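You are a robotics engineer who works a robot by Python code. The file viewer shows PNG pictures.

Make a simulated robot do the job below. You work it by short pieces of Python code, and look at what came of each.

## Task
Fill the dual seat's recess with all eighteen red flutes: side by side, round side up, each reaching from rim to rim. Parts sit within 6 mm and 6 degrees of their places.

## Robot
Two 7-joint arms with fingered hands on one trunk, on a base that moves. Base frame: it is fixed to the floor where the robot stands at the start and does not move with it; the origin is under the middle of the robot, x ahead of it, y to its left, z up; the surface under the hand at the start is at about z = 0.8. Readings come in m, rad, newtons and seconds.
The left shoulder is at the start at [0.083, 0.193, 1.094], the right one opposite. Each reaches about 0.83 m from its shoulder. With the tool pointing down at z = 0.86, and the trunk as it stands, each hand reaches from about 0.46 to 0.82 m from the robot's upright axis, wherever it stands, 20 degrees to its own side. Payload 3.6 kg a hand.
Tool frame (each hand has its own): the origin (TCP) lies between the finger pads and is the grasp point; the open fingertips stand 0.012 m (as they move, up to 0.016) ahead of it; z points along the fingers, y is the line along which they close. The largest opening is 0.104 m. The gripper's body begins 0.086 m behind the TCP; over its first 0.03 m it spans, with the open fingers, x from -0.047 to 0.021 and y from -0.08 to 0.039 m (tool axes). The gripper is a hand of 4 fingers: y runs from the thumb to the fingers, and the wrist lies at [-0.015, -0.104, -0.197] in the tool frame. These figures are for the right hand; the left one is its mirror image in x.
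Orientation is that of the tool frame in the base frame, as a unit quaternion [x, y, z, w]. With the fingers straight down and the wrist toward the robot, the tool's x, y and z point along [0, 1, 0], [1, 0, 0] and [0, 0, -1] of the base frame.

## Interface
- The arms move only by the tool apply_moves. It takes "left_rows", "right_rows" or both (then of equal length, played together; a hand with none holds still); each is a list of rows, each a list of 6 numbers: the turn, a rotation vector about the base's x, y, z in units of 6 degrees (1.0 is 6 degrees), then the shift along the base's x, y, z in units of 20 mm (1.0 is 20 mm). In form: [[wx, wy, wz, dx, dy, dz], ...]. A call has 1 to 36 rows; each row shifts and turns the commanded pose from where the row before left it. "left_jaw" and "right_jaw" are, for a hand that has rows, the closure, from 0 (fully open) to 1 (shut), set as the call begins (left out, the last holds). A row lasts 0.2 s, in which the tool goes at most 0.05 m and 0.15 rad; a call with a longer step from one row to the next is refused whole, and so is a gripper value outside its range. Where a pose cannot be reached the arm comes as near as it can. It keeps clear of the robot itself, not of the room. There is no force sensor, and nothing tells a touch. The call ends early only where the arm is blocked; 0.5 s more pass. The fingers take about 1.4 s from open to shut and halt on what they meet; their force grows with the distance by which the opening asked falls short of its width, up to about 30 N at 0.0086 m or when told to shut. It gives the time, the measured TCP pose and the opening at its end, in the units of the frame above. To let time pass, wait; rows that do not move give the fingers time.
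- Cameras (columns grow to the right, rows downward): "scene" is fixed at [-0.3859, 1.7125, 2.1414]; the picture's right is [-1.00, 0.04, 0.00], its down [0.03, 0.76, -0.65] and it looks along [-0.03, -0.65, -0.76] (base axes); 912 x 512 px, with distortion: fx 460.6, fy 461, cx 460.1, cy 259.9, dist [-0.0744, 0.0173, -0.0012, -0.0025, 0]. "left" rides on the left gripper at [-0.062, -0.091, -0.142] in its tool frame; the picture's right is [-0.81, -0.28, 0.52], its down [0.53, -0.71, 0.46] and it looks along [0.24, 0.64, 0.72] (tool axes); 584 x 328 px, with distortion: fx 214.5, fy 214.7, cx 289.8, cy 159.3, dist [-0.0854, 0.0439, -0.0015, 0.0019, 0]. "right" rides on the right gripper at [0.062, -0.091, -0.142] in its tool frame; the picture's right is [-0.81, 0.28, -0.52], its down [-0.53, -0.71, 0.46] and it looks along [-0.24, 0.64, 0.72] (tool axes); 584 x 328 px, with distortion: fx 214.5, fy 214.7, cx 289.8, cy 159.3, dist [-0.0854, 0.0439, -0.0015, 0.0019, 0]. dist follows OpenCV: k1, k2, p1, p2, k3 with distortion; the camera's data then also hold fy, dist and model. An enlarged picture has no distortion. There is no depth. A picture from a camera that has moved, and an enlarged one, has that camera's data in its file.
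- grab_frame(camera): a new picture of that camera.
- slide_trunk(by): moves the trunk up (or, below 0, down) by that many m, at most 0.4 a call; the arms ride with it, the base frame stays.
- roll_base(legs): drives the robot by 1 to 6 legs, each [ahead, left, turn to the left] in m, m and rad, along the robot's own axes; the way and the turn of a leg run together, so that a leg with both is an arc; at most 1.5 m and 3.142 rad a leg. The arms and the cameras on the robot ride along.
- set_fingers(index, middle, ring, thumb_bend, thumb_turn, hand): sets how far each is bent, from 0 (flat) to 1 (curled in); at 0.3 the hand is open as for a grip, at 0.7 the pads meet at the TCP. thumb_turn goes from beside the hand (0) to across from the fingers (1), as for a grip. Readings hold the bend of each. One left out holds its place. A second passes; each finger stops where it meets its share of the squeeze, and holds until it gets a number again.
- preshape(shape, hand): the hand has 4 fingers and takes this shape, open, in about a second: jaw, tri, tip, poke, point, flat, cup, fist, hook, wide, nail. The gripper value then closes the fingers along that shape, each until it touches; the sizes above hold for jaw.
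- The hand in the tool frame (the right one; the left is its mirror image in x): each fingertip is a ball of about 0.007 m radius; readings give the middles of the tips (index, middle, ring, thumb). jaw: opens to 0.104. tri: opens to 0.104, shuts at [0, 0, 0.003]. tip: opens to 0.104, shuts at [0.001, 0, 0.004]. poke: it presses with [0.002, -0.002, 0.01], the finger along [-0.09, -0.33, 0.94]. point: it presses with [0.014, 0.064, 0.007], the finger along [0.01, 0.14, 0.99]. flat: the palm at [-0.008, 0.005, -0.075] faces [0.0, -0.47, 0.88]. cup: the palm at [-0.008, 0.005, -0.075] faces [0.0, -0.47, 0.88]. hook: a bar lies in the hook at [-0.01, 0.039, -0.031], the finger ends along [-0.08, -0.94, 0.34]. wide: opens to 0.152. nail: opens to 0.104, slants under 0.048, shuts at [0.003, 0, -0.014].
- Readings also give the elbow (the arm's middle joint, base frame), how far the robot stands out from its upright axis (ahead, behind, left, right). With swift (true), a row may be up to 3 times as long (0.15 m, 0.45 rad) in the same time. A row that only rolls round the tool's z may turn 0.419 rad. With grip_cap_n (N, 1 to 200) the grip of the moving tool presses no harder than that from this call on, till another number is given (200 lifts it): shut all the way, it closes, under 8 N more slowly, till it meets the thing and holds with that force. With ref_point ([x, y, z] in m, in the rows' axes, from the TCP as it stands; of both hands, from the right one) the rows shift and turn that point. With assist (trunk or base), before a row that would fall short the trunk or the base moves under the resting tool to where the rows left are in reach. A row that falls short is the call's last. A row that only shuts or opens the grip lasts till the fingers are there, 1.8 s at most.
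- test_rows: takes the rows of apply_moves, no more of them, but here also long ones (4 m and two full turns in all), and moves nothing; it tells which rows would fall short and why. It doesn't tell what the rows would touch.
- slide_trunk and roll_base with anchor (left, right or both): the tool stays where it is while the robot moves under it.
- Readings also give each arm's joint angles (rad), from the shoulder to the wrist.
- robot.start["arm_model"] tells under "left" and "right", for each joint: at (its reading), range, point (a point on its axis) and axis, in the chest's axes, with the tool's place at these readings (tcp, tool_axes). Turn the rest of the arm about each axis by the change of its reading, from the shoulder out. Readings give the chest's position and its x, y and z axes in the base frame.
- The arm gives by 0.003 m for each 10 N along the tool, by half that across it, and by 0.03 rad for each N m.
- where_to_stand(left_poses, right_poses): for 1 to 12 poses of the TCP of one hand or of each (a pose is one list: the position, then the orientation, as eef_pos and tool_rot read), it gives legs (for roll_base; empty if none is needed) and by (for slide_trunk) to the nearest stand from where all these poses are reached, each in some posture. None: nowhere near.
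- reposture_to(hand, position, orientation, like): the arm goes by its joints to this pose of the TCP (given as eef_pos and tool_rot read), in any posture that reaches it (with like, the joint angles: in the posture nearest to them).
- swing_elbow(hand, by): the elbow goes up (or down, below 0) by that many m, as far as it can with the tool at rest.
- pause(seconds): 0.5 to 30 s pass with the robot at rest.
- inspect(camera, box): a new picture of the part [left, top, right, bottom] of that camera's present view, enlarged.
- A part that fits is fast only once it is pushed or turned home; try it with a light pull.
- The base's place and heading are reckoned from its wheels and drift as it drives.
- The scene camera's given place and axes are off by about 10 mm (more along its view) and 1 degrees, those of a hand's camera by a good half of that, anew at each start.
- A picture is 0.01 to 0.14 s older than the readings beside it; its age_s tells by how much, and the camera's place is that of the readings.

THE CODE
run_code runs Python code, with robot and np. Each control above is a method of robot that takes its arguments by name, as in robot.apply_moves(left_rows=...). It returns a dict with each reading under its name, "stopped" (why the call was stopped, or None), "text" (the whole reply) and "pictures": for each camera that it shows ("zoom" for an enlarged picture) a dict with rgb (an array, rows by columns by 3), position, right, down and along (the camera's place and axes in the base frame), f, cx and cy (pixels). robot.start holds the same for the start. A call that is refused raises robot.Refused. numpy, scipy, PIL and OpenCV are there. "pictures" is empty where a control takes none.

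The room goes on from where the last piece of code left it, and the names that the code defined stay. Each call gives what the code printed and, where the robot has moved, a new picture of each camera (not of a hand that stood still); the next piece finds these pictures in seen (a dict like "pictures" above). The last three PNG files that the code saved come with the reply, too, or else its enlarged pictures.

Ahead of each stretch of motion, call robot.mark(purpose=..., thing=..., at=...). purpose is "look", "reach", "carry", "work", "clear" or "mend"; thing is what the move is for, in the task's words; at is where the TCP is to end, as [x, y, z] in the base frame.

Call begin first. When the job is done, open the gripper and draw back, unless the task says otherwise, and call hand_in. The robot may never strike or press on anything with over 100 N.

Request:
begin()

```text
The code runs in /workdir/runs/start0.
time: 0.0
left_eef_pos: [0.5698, 0.1126, 1.1235]
left_tool_rot: [0.707, 0.707, 0.0, -0.001]
left_opening: 0.1036
left_shape: jaw
left_bend: [0.3, 0.3, 0.3, 0.3, 0.97]
left_fingertips: [[-0.0066, 0.0584, 0.0034], [0.0118, 0.0584, 0.0034], [0.0282, 0.0602, 0.001], [-0.0004, -0.0593, 0.0015]]
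left_joint angles: [2.15, 0.449, -0.784, 1.649, 0.976, -2.011, 0.831]
left_elbow: [0.3745, 0.3087, 1.1166]
right_eef_pos: [0.4402, -0.3594, 1.0511]
right_tool_rot: [0.707, 0.707, 0.0, 0.0]
right_opening: 0.1036
right_shape: jaw
right_bend: [0.3, 0.3, 0.3, 0.3, 0.97]
right_fingertips: [[0.0061, 0.0583, 0.0027], [-0.0116, 0.0585, 0.0038], [-0.0275, 0.0591, 0.0], [0.0004, -0.0592, 0.002]]
right_joint angles: [0.906, 2.077, -0.11, 2.11, 1.806, -0.953, 0.517]
right_elbow: [0.0607, -0.4687, 1.2421]
trunk travel left (down, up): [-0.325, 0.211]
robot x, y, heading: [0.0006, -0.0012, -0.003]
stands out: [0.647, 0.279, 0.386, 0.543]
chest position: [0.0663, -0.0001, 1.105]
chest axes: [[0.8388, 0.0, -0.5444], [0.0, 1.0, 0.0], [0.5444, 0.0, 0.8388]]
at 0 s; pictures: scene, right, left
```

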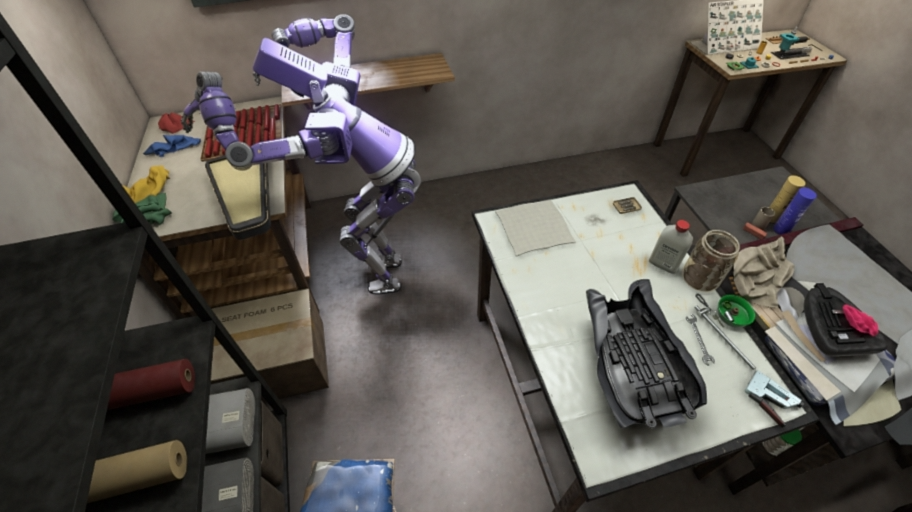

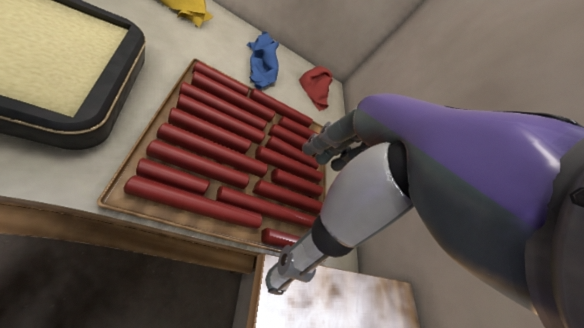

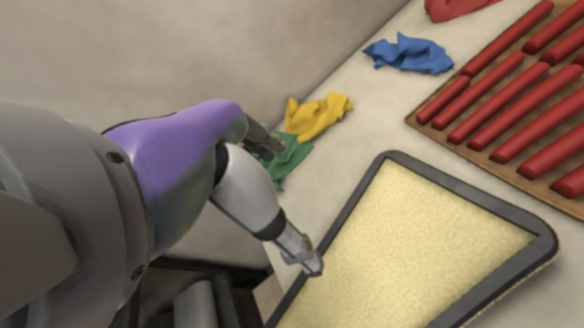

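```python
from PIL import Image
import cv2, json
print(robot.start.keys())
for k,v in robot.start['pictures'].items():
    print(k,{a:(b if a!='rgb' else b.shape) for a,b in v.items()})
print(robot.start['arm_model'])
z1=robot.inspect(camera='scene',box=[170,85,330,245])
print(z1['text'])
print({a:(b if a!='rgb' else b.shape) for a,b in z1['pictures']['zoom'].items()})
z2=robot.inspect(camera='right',box=[80,40,350,270])
z3=robot.inspect(camera='left',box=[250,0,584,328])
```

```text
dict_keys(['stopped', 'text', 'time', 'left_eef_pos', 'left_tool_rot', 'left_opening', 'left_shape', 'left_bend', 'left_fingertips', 'left_joint angles', 'left_elbow', 'right_eef_pos', 'right_tool_rot', 'right_opening', 'right_shape', 'right_bend', 'right_fingertips', 'right_joint angles', 'right_elbow', 'trunk travel left (down, up)', 'robot x, y, heading', 'stands out', 'chest position', 'chest axes', 'pictures', 'arm_model'])
scene {'position': array([-0.3859,  1.7125,  2.1414]), 'right': array([-0.9992,  0.0401,  0.    ]), 'down': array([ 0.0303,  0.756 , -0.6538]), 'along': array([-0.0262, -0.6533, -0.7566]), 'f': 460.6, 'cx': 460.1, 'cy': 259.9, 'fy': 461.0, 'dist': array([-0.0744,  0.0173, -0.0012, -0.0025,  0.    ]), 'model': 'radial', 'age_s': 0.05, 'rgb': (512, 912, 3)}
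right {'position': array([ 0.3495, -0.2965,  1.1923]), 'right': array([ 0.2753, -0.8103,  0.5173]), 'down': array([-0.713 , -0.533 , -0.4555]), 'along': array([ 0.6448, -0.2434, -0.7245]), 'f': 214.5, 'cx': 289.8, 'cy': 159.3, 'fy': 214.7, 'dist': array([-0.0854,  0.0439, -0.0015,  0.0019,  0.    ]), 'model': 'radial', 'age_s': 0.026, 'rgb': (328, 584, 3)}
left {'position': array([0.4817, 0.0502, 1.2645]), 'right': array([-0.2755, -0.8103, -0.5171]), 'down': array([-0.7131,  0.533 , -0.4553]), 'along': array([ 0.6447,  0.2433, -0.7248]), 'f': 214.5, 'cx': 289.8, 'cy': 159.3, 'fy': 214.7, 'dist': array([-0.0854,  0.0439, -0.0015,  0.0019,  0.    ]), 'model': 'radial', 'age_s': 0.022, 'rgb': (328, 584, 3)}
{'left': {'at': [2.15094, 0.4489, -0.784, 1.64969, 0.97599, -2.0101, 0.83095], 'range': [[-1.15192, 2.96706], [-0.40143, 2.56563], [-2.56563, 2.56563], [0.03491, 2.51327], [-2.86234, 2.86234], [-2.00713, 2.00713], [-3.00197, 3.00197]], 'point': [[0.02, 0.1246, 0.0], [0.02, 0.1926, 0.0], [0.0905, 0.2332, 0.0462], [0.2513, 0.3094, 0.1762], [0.2553, 0.259, 0.2586], [0.2179, 0.1281, 0.3994], [0.2696, 0.1281, 0.3806]], 'axis': [[0.0, -1.0, 0.0], [-0.5481, 0.0, 0.8364], [-0.7536, -0.4339, -0.4938], [0.644, -0.6379, -0.4222], [0.1907, 0.6684, -0.7189], [-0.2527, -0.6743, -0.6939], [-0.9396, 0.0, 0.3422]], 'slides': [False, False, False, False, False, False, False], 'tcp': [0.4129, 0.1131, 0.2908], 'tool_axes': [[-0.0001, 1.0, -0.0001], [0.8388, 0.0001, 0.5444], [0.5444, 0.0, -0.8388]]}, 'right': {'at': [0.90583, 2.07694, -0.1103, 2.1094, 1.80694, -0.95225, 0.51697], 'range': [[-1.15192, 2.96706], [-0.40143, 2.56563], [-2.56563, 2.56563], [0.03491, 2.51327], [-2.86234, 2.86234], [-2.00713, 2.00713], [-3.00197, 3.00197]], 'point': [[0.02, -0.1246, 0.0], [0.02, -0.1926, 0.0], [-0.0157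, -0.2745, 0.028], [-0.0789, -0.4671, 0.1144], [-0.0056, -0.4526, 0.1757], [0.1485, -0.3737, 0.2672], [0.2002, -0.3737, 0.2484]], 'axis': [[0.0, -1.0, 0.0], [-0.617, 0.0, -0.7869], [-0.3815, -0.8746, 0.2991], [-0.6162, 0.4819, 0.623], [0.7872, 0.4028, 0.467], [0.1694, -0.8693, 0.4644], [0.9396, 0.0002, -0.3423]], 'slides': [False, False, False, False, False, False, False], 'tcp': [0.3435, -0.3587, 0.1586], 'tool_axes': [[-0.0002, 1.0, 0.0001], [0.8389, 0.0001, 0.5444], [0.5444, 0.0002, -0.8389]]}}
3.11 times; it has an f, cx and cy of its own
{'position': array([-0.3859,  1.7125,  2.1414]), 'right': array([-0.9992,  0.0401,  0.    ]), 'down': array([ 0.0303,  0.756 , -0.6538]), 'along': array([-0.0262, -0.6533, -0.7566]), 'f': 1430.7, 'cx': 1123.5, 'cy': 560.1, 'age_s': 0.05, 'rgb': (514, 912, 3)}
at 0 s; pictures: 002_zoom.png, 003_zoom.png, 004_zoom.png
```

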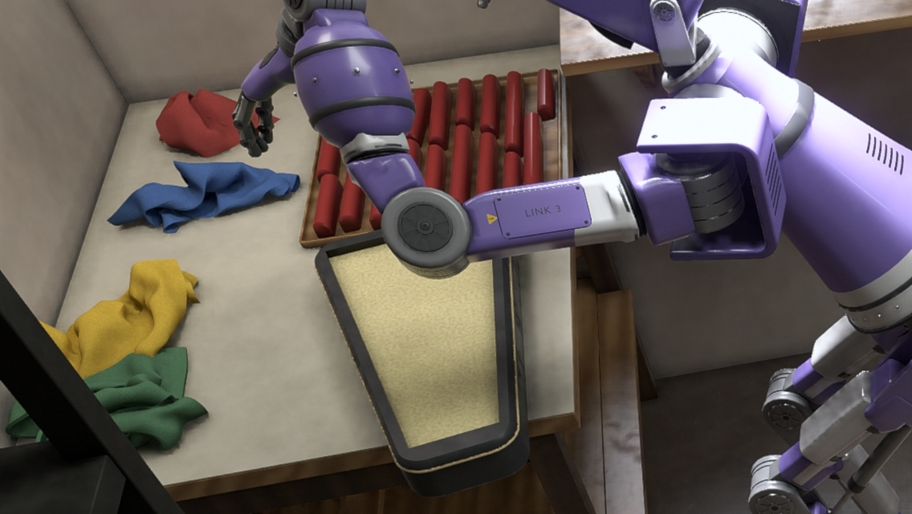

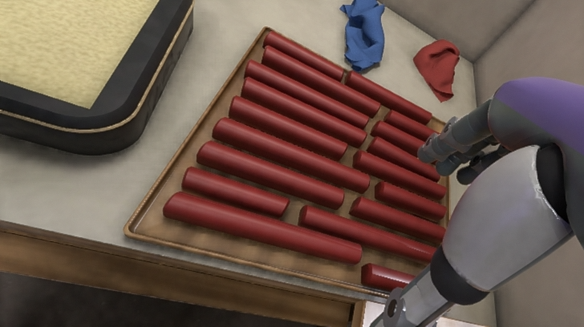

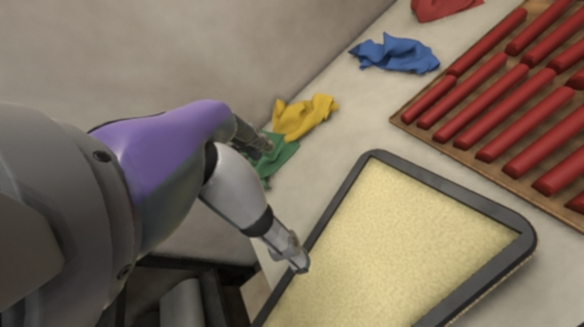

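```python
Z={}
Z['s_tray']=robot.inspect(camera='scene',box=[195,95,295,170])['pictures']['zoom']
Z['s_seat']=robot.inspect(camera='scene',box=[190,150,290,242])['pictures']['zoom']
Z['r_tray']=robot.inspect(camera='right',box=[110,50,340,260])['pictures']['zoom']
for k,v in Z.items(): print(k,v['f'],v['cx'],v['cy'],v['rgb'].shape)
```

```text
s_tray 3010.2 1889.8 1106.3 (514, 912, 3)
s_seat 2508.0 1674.8 611.4 (514, 912, 3)
r_tray 319.8 394.7 169.4 (327, 584, 3)
at 0 s; pictures: 005_zoom.png, 006_zoom.png, 007_zoom.png
```

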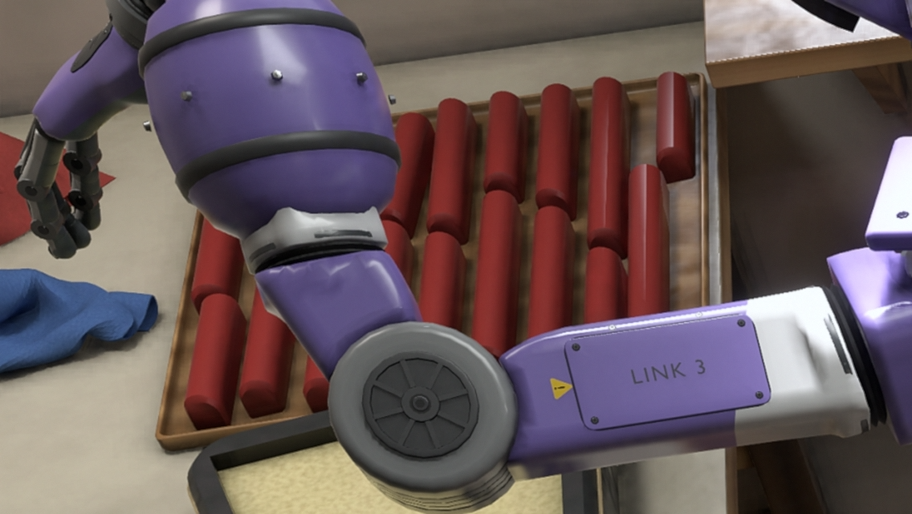

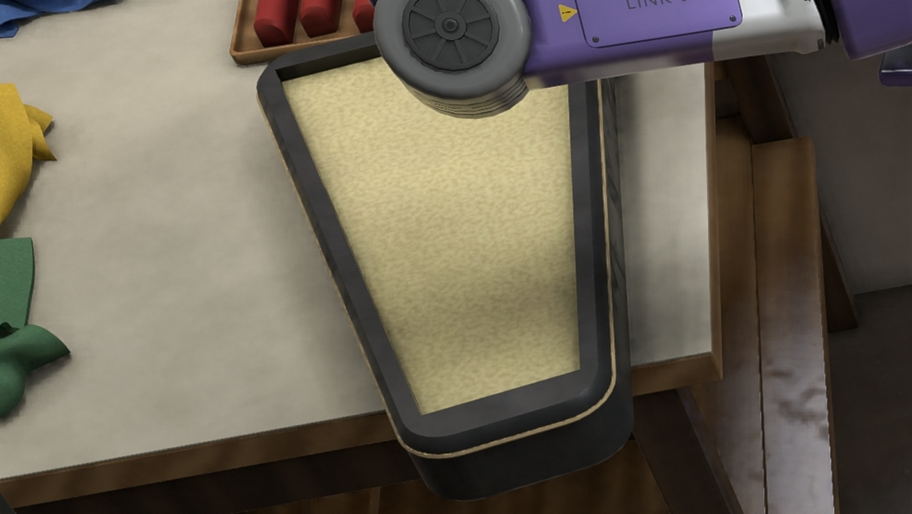

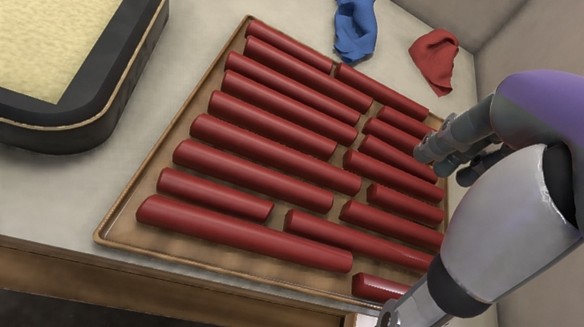

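```python
import os
def ray(p,u,v):
    fy=p.get('fy',p['f'])
    x=(u-p['cx'])/p['f']; y=(v-p['cy'])/fy
    if 'dist' in p and p['dist'] is not None:
        K=np.array([[p['f'],0,p['cx']],[0,fy,p['cy']],[0,0,1.]])
        x,y=cv2.undistortPoints(np.array([[[u,v]]],float),K,np.array(p['dist'],float))[0,0]
    d=x*np.array(p['right'])+y*np.array(p['down'])+np.array(p['along'])
    return np.array(p['position']),d/np.linalg.norm(d)
def onz(p,u,v,z):
    o,d=ray(p,u,v); return o+d*(z-o[2])/d[2]
def proj(p,X):
    X=np.atleast_2d(np.array(X,float))-np.array(p['position'])
    x=X@np.array(p['right']); y=X@np.array(p['down']); z=X@np.array(p['along'])
    x=x/z;y=y/z
    if 'dist' in p and p['dist'] is not None:
        k1,k2,p1,p2,k3=p['dist']; r2=x*x+y*y; k=1+k1*r2+k2*r2**2+k3*r2**3
        x,y=x*k+2*p1*x*y+p2*(r2+2*x*x), y*k+p1*(r2+2*y*y)+2*p2*x*y
    return np.stack([p['cx']+p['f']*x,p['cy']+p.get('fy',p['f'])*y],-1)
def tri(rs):
    A=np.zeros((3,3));b=np.zeros(3)
    for o,d in rs:
        M=np.eye(3)-np.outer(d,d);A+=M;b+=M@o
    X=np.linalg.solve(A,b)
    return X,[float(np.linalg.norm(np.cross(X-o,d))) for o,d in rs]
t=robot.inspect(camera='right',box=[120,130,220,186])
print(t['text']); p=t['pictures']['zoom']; print({a:(b if a!='rgb' else b.shape) for a,b in p.items()})
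t=robot.inspect(camera='left',box=[360,130,460,186])
print(t['text']); p=t['pictures']['zoom']; print({a:(b if a!='rgb' else b.shape) for a,b in p.items()})
```

```text
5.46 times; it has an f, cx and cy of its own
{'position': array([ 0.3495, -0.2965,  1.1923]), 'right': array([ 0.2753, -0.8103,  0.5173]), 'down': array([-0.713 , -0.533 , -0.4555]), 'along': array([ 0.6448, -0.2434, -0.7245]), 'f': 1171.5, 'cx': 969.2, 'cy': 169.6, 'age_s': 0.026, 'rgb': (327, 584, 3)}
5.54 times; it has an f, cx and cy of its own
{'position': array([0.4817, 0.0502, 1.2645]), 'right': array([-0.2755, -0.8103, -0.5171]), 'down': array([-0.7131,  0.533 , -0.4553]), 'along': array([ 0.6447,  0.2433, -0.7248]), 'f': 1188.1, 'cx': -391.4, 'cy': 169.6, 'age_s': 0.022, 'rgb': (327, 584, 3)}
at 0 s; pictures: 008_zoom.png, 009_zoom.png
```

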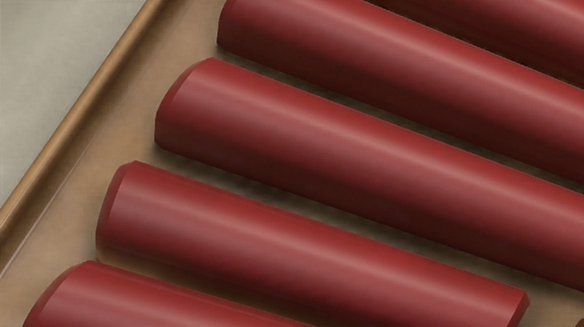

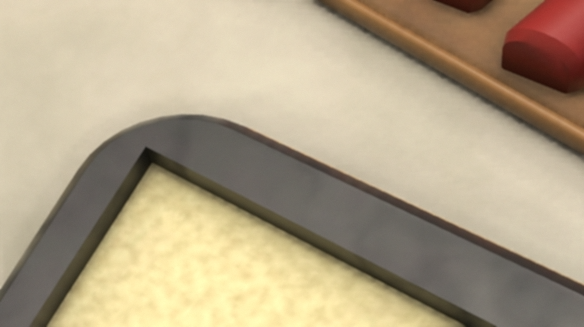

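```python
def mosaic(cam,box,F=1000,tw=110,th=62,ov=0.82):
    l,t,r,b=box
    W,H=(912,512) if cam=='scene' else (584,328)
    nx=max(1,int(np.ceil((r-l-tw)/(tw*ov)))+1); ny=max(1,int(np.ceil((b-t-th)/(th*ov)))+1)
    tiles=[]
    for y0 in np.linspace(t,max(t,b-th),ny):
        for x0 in np.linspace(l,max(l,r-tw),nx):
            bx=[int(x0),int(y0),int(min(W,x0+tw)),int(min(H,y0+th))]
            tiles.append(robot.inspect(camera=cam,box=bx)['pictures']['zoom'])
    ex=[]
    for p in tiles:
        h,w=p['rgb'].shape[:2]
        ex.append([(0-p['cx'])/p['f'],(0-p['cy'])/p['f'],(w-1-p['cx'])/p['f'],(h-1-p['cy'])/p['f']])
    ex=np.array(ex); x0,y0=ex[:,0].min(),ex[:,1].min(); x1,y1=ex[:,2].max(),ex[:,3].max()
    w=int((x1-x0)*F);h=int((y1-y0)*F); cx=-x0*F;cy=-y0*F
    acc=np.zeros((h,w,3),np.float32);wt=np.zeros((h,w),np.float32)
    for p in tiles:
        s=F/p['f']; M=np.array([[s,0,cx-s*p['cx']],[0,s,cy-s*p['cy']]])
        hh,ww=p['rgb'].shape[:2]
        wy=np.minimum(np.arange(hh)+1,hh-np.arange(hh))[:,None]; wx=np.minimum(np.arange(ww)+1,ww-np.arange(ww))[None]
        m=np.minimum(wx,wy).astype(np.float32)
        im=cv2.warpAffine(p['rgb'].astype(np.float32),M,(w,h),flags=cv2.INTER_LINEAR,borderMode=cv2.BORDER_REPLICATE)
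        mm=cv2.warpAffine(m,M,(w,h))
        acc+=im*mm[...,None];wt+=mm
    rgb=(acc/np.maximum(wt,1e-6)[...,None]).clip(0,255).astype(np.uint8)
    p=tiles[0]
    return dict(rgb=rgb,position=p['position'],right=p['right'],down=p['down'],along=p['along'],f=F,cx=cx,cy=cy)
def save(name,rgb): Image.fromarray(rgb).save(name)
import time
t0=time.time()
R0=mosaic('right',[0,0,350,270],F=900)
print(time.time()-t0)
L0=mosaic('left',[255,0,584,328],F=900)
S0=mosaic('scene',[185,90,315,250],F=2700,tw=130,th=80)
print(R0['rgb'].shape,L0['rgb'].shape,S0['rgb'].shape,time.time()-t0)
save('R0.png',R0['rgb']);save('L0.png',L0['rgb']);save('S0.png',S0['rgb'])
```

```text
14.876545429229736
(1182, 1527, 3) (1430, 1427, 3) (965, 875, 3) 36.82248902320862
at 0 s; pictures: R0.png, L0.png, S0.png
```

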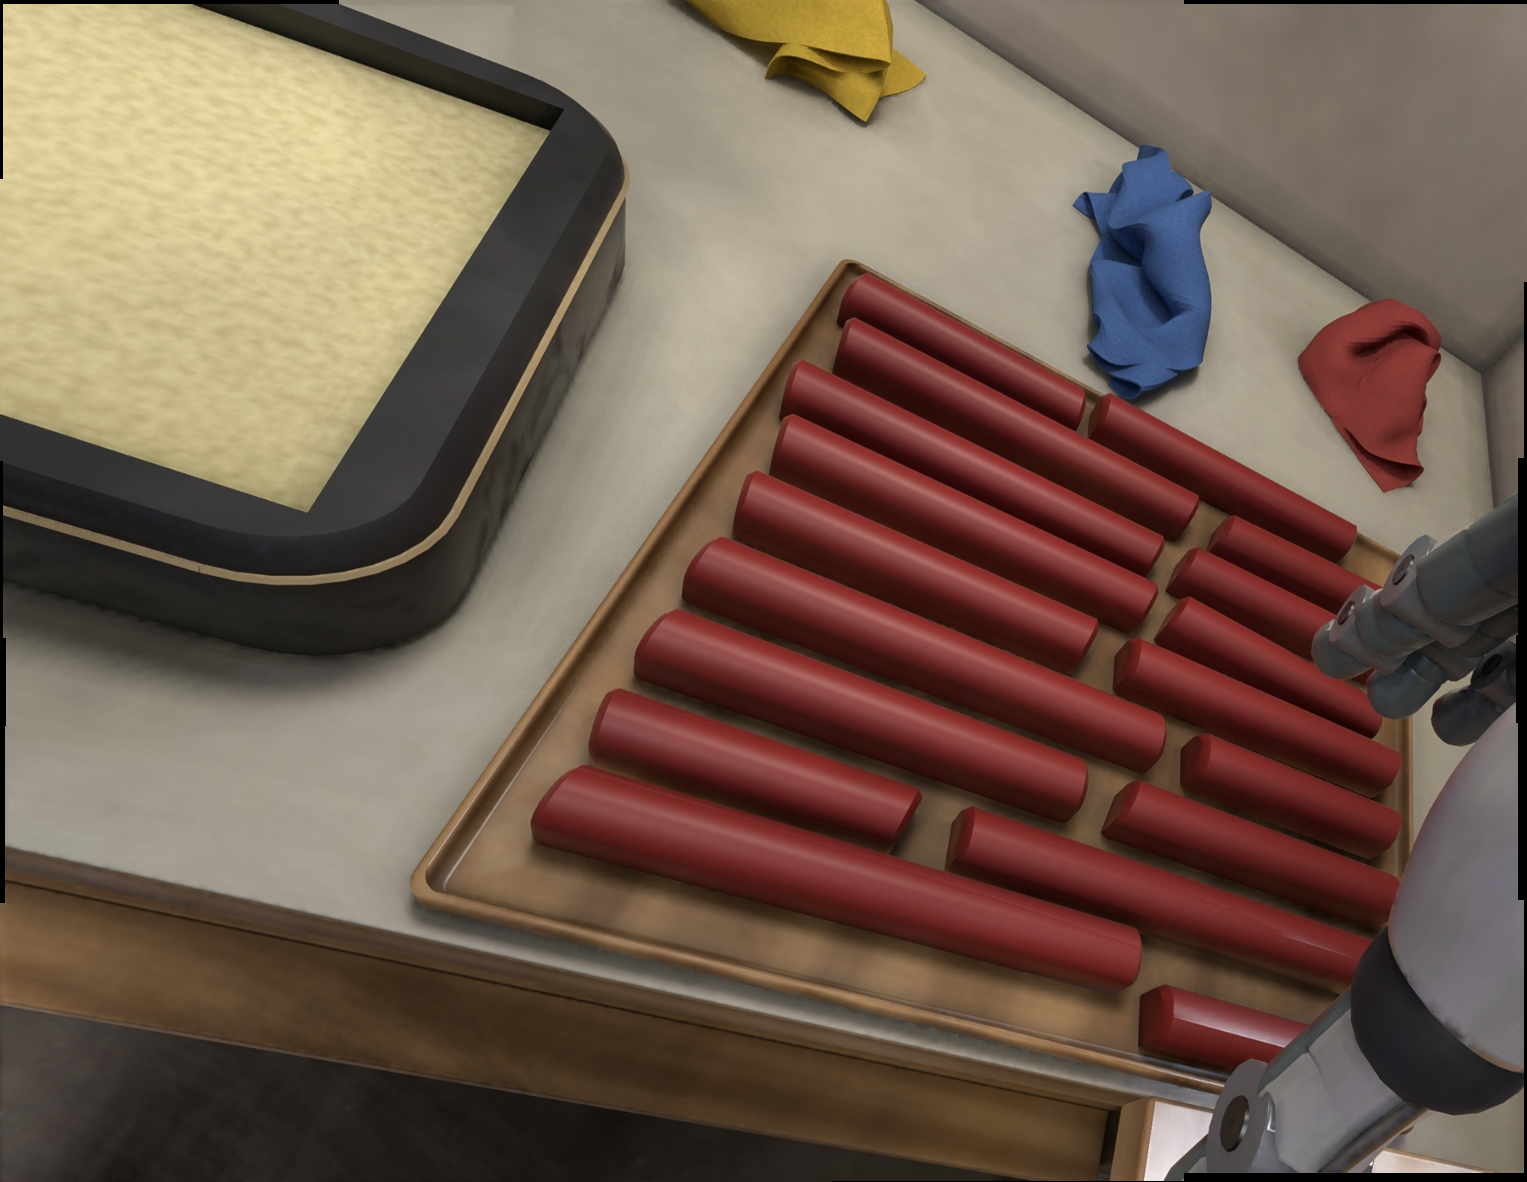

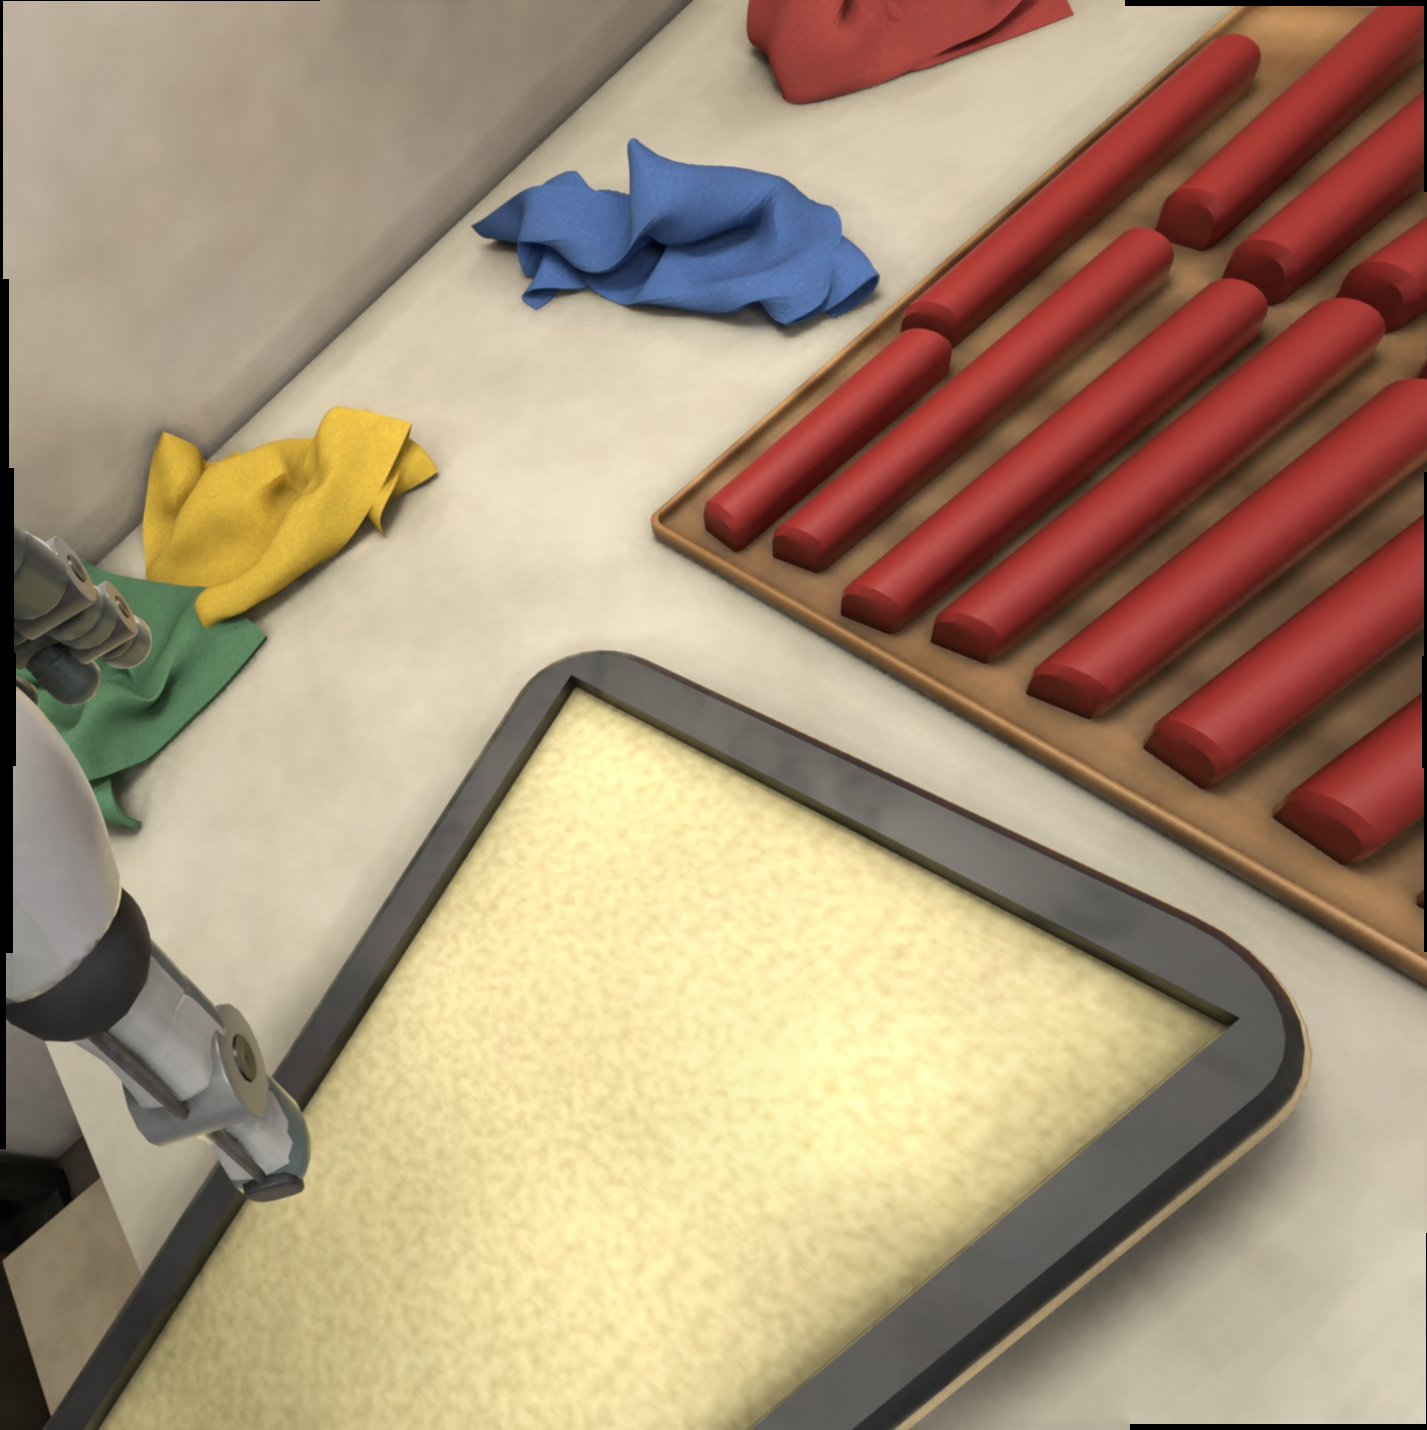

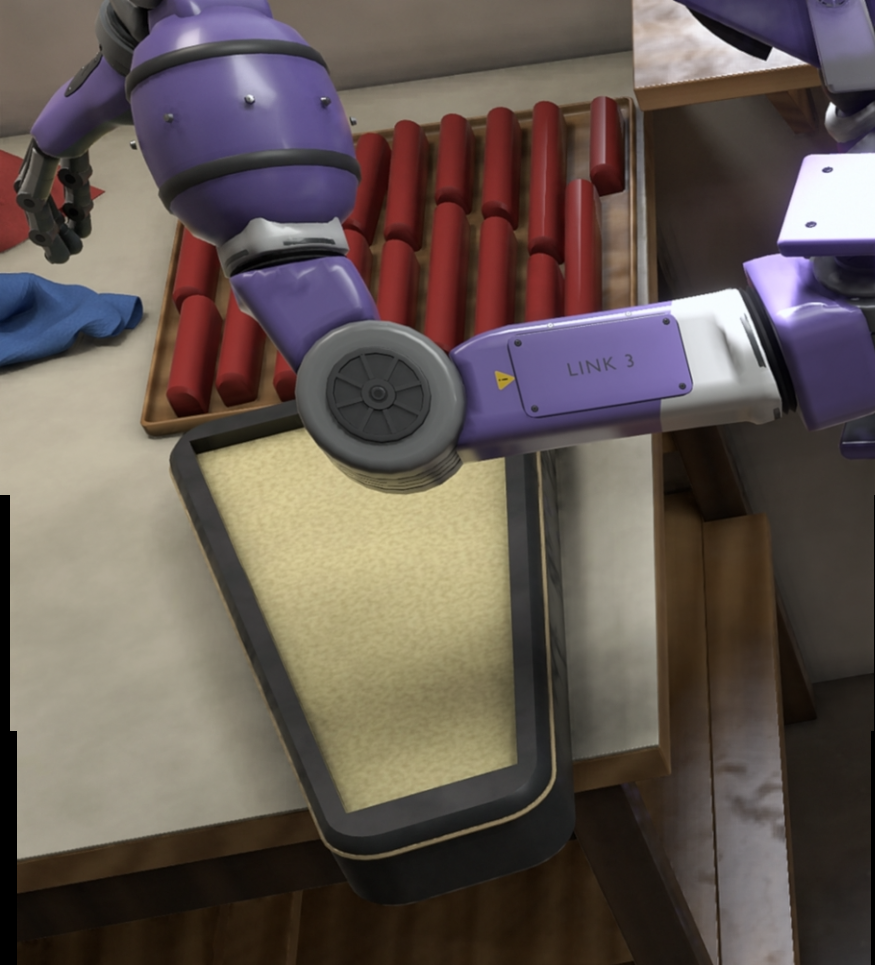

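```python
pts={'seat_far_wide':{'R':(563,110),'L':(571,676),'S':(191,445)},
'seat_far_wide_floor':{'R':(551,131),'L':(575,688),'S':(197,455)},
'seat_near_wide':{'R':(307,513),'L':(1239,1019)},
'tray_far_left':{'R':(848,262),'L':(654,520),'S':(144,425)},
'yellow_tip':{'R':(926,76),'L':(438,472)},
'blue_tip':{'R':(1074,204),'L':(523,299)},
'f_a':{'R':(838,322),'L':(737,551),'S':(207,411)},
'f_b':{'R':(833,371),'L':(813,571)},
'f_c':{'R':(780,415),'L':(890,632)},
'f_d':{'R':(770,471),'L':(987,662)},
'f_e':{'R':(733,533),'L':(1090,718)},
'f_f':{'R':(683,600),'L':(1208,788)},
'f_g':{'R':(635,676),'L':(1347,863)},
}
C={'R':R0,'L':L0,'S':S0}
for k,v in pts.items():
    X,e=tri([ray(C[c],*v[c]) for c in 'RL'])
    print(k,X.round(4),np.round(e,4), (proj(S0,X).round(0),v['S']) if 'S' in v else '')
for z in (0.86,0.88,0.9):
    print(z,[onz(S0,u,v,z).round(3) for u,v in [(191,445),(345,812),(518,764)]])
```

```text
seat_far_wide [ 0.7067 -0.0056  0.8623] [0.0005 0.0005] (array([[176., 462.]]), (191, 445))
seat_far_wide_floor [ 0.7034 -0.0041  0.8528] [0.0023 0.0023] (array([[185., 473.]]), (197, 455))
seat_near_wide [ 0.4941 -0.092   0.8568] [0.0031 0.0031] 
tray_far_left [ 0.7944 -0.0983  0.8092] [0.0002 0.0002] (array([[131., 447.]]), (144, 425))
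yellow_tip [ 0.9264 -0.0408  0.8304] [0.0258 0.0258] 
blue_tip [ 1.0234 -0.1495  0.7929] [0.0023 0.0023] 
f_a [ 0.7554 -0.1174  0.8025] [0.0005 0.0005] (array([[192., 437.]]), (207, 411))
f_b [ 0.7245 -0.1346  0.8003] [0.0001 0.0001] 
f_c [ 0.6772 -0.1353  0.8018] [0.0001 0.0001] 
f_d [ 0.6448 -0.1517  0.8008] [0.0003 0.0003] 
f_e [ 0.6059 -0.1604  0.798 ] [0.001 0.001] 
f_f [ 0.5648 -0.1666  0.7968] [0.0019 0.0019] 
f_g [ 0.5255 -0.1751  0.7953] [0.0027 0.0027] 
0.86 [array([ 0.704, -0.029,  0.86 ]), array([0.471, 0.381, 0.86 ]), array([0.366, 0.339, 0.86 ])]
0.88 [array([ 0.687, -0.002,  0.88 ]), array([0.457, 0.402, 0.88 ]), array([0.354, 0.36 , 0.88 ])]
0.9 [array([0.67 , 0.025, 0.9  ]), array([0.444, 0.423, 0.9  ]), array([0.342, 0.381, 0.9  ])]
at 0 s; pictures: none, as the robot has not moved
```

```python
def crop(p,box,s=3,grid=20,gain=1.0,overlay=None):
    l,t,r,b=box
    M=np.array([[s,0,-l*s],[0,s,-t*s]],float)
    im=cv2.warpAffine(p['rgb'],M,(int((r-l)*s),int((b-t)*s)),flags=cv2.INTER_CUBIC)
    if gain!=1: im=(255*(im/255.)**(1/gain)).astype(np.uint8)
    im=np.ascontiguousarray(im)
    if grid:
        for x in range(int(np.ceil(l/grid))*grid,int(r),grid):
            cv2.line(im,(int((x-l)*s),0),(int((x-l)*s),8),(0,255,255),1); cv2.putText(im,str(x),(int((x-l)*s)-12,20),0,0.38,(0,255,255),1)
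        for y in range(int(np.ceil(t/grid))*grid,int(b),grid):
            cv2.line(im,(0,int((y-t)*s)),(8,int((y-t)*s)),(0,255,255),1); cv2.putText(im,str(y),(10,int((y-t)*s)+4),0,0.38,(0,255,255),1)
    if overlay is not None:
        for uv,col in overlay:
            q=((np.array(uv)-[l,t])*s*16).round().astype(np.int32)
            if len(q)==1: cv2.circle(im,tuple(int(a) for a in q[0]),32,col,1,cv2.LINE_AA,4)
            else: cv2.polylines(im,[q],False,col,1,cv2.LINE_AA,4)
    return im
save('a.png',crop(L0,[1000,620,1427,900],3,gain=1.6))
save('b.png',crop(L0,[680,440,1020,690],4,gain=1.6))
save('c.png',crop(R0,[850,600,1300,1070],2.6,gain=1.6))
```

```text
at 0 s; pictures: a.png, b.png, c.png
```

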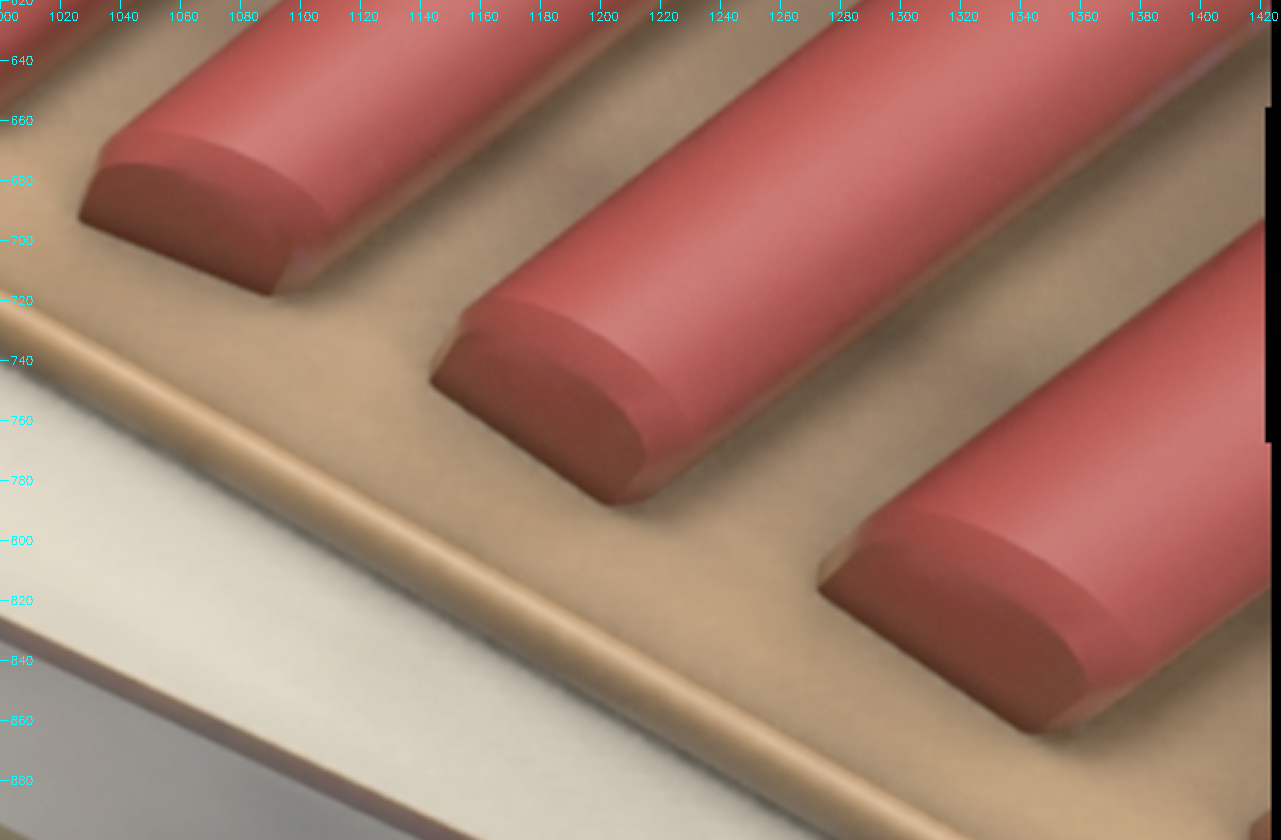

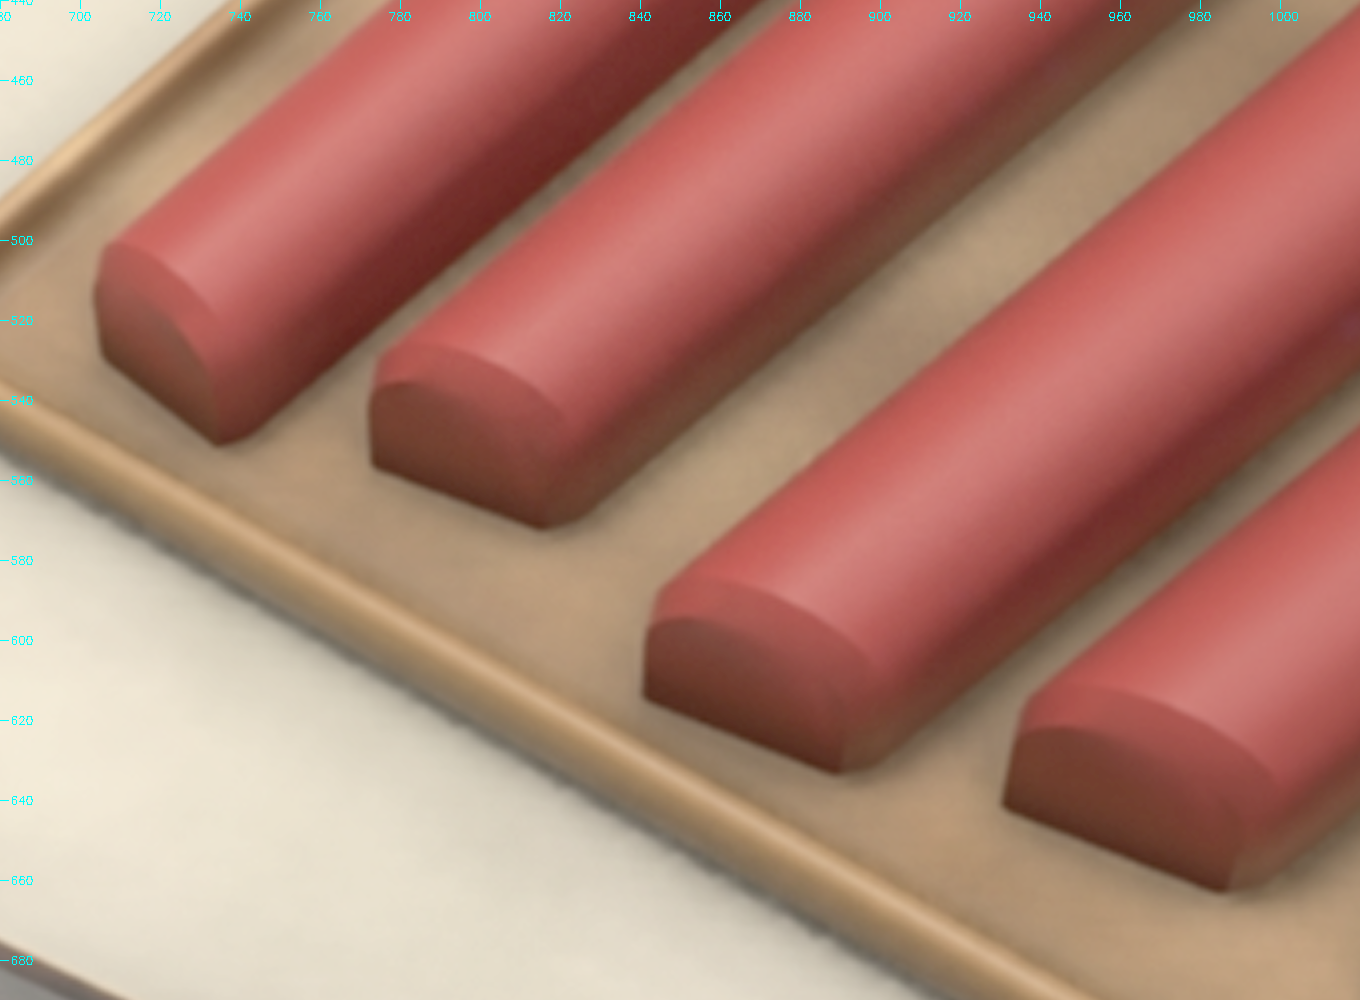

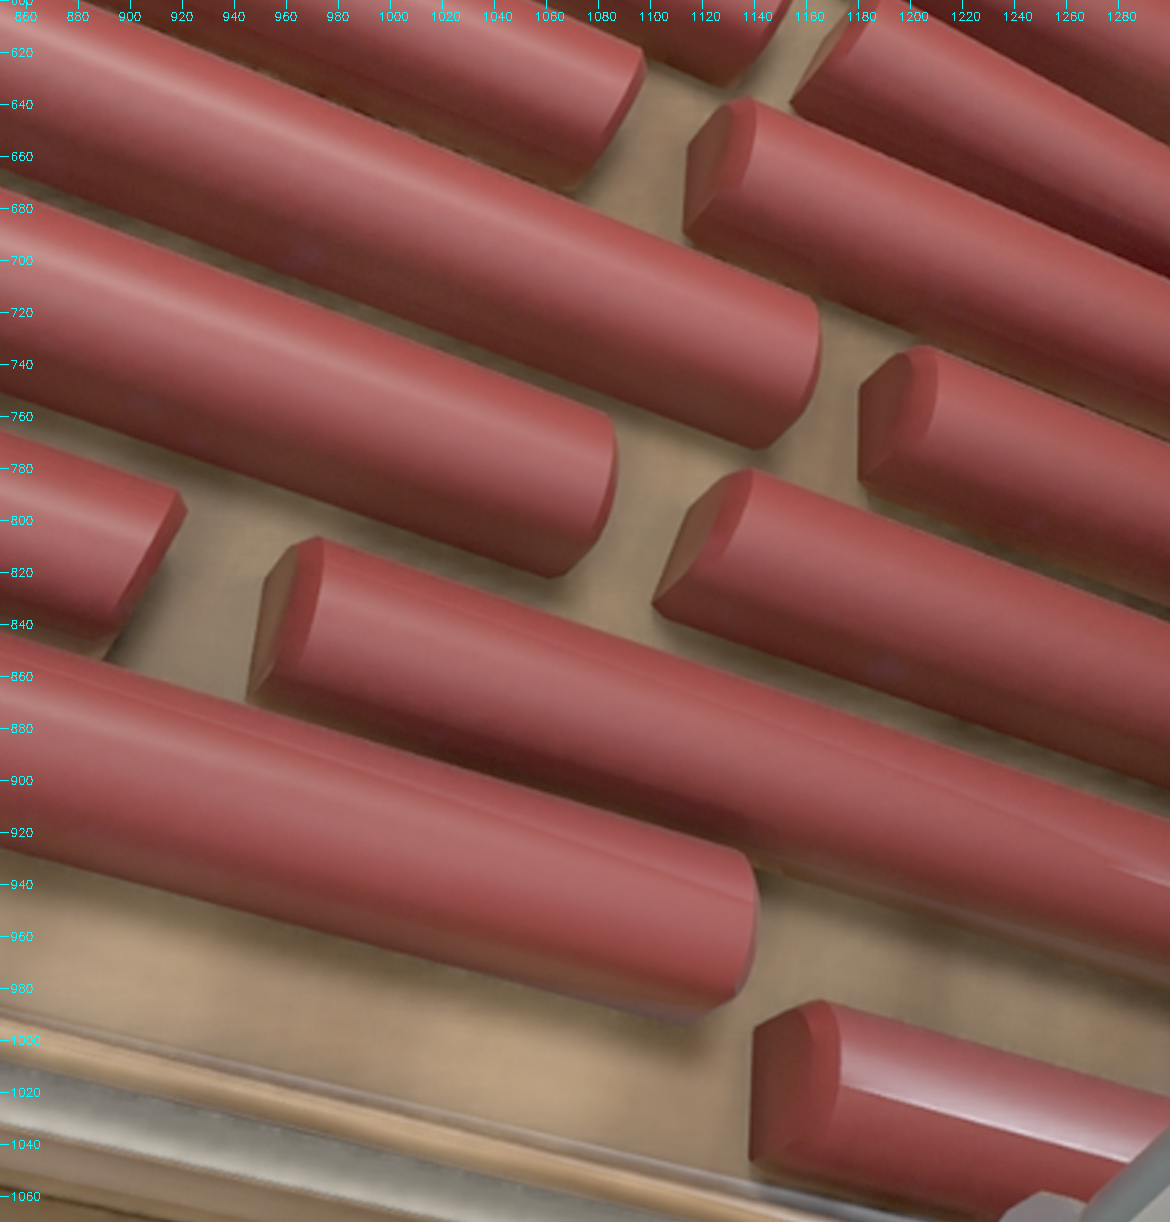

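```python
save('a.png',crop(R0,[660,240,960,560],4,gain=1.6))
save('b.png',crop(R0,[400,520,760,920],3,gain=1.6))
save('c.png',crop(R0,[1040,370,1440,700],3.2,gain=1.6))
```

```text
at 0 s; pictures: a.png, b.png, c.png
```

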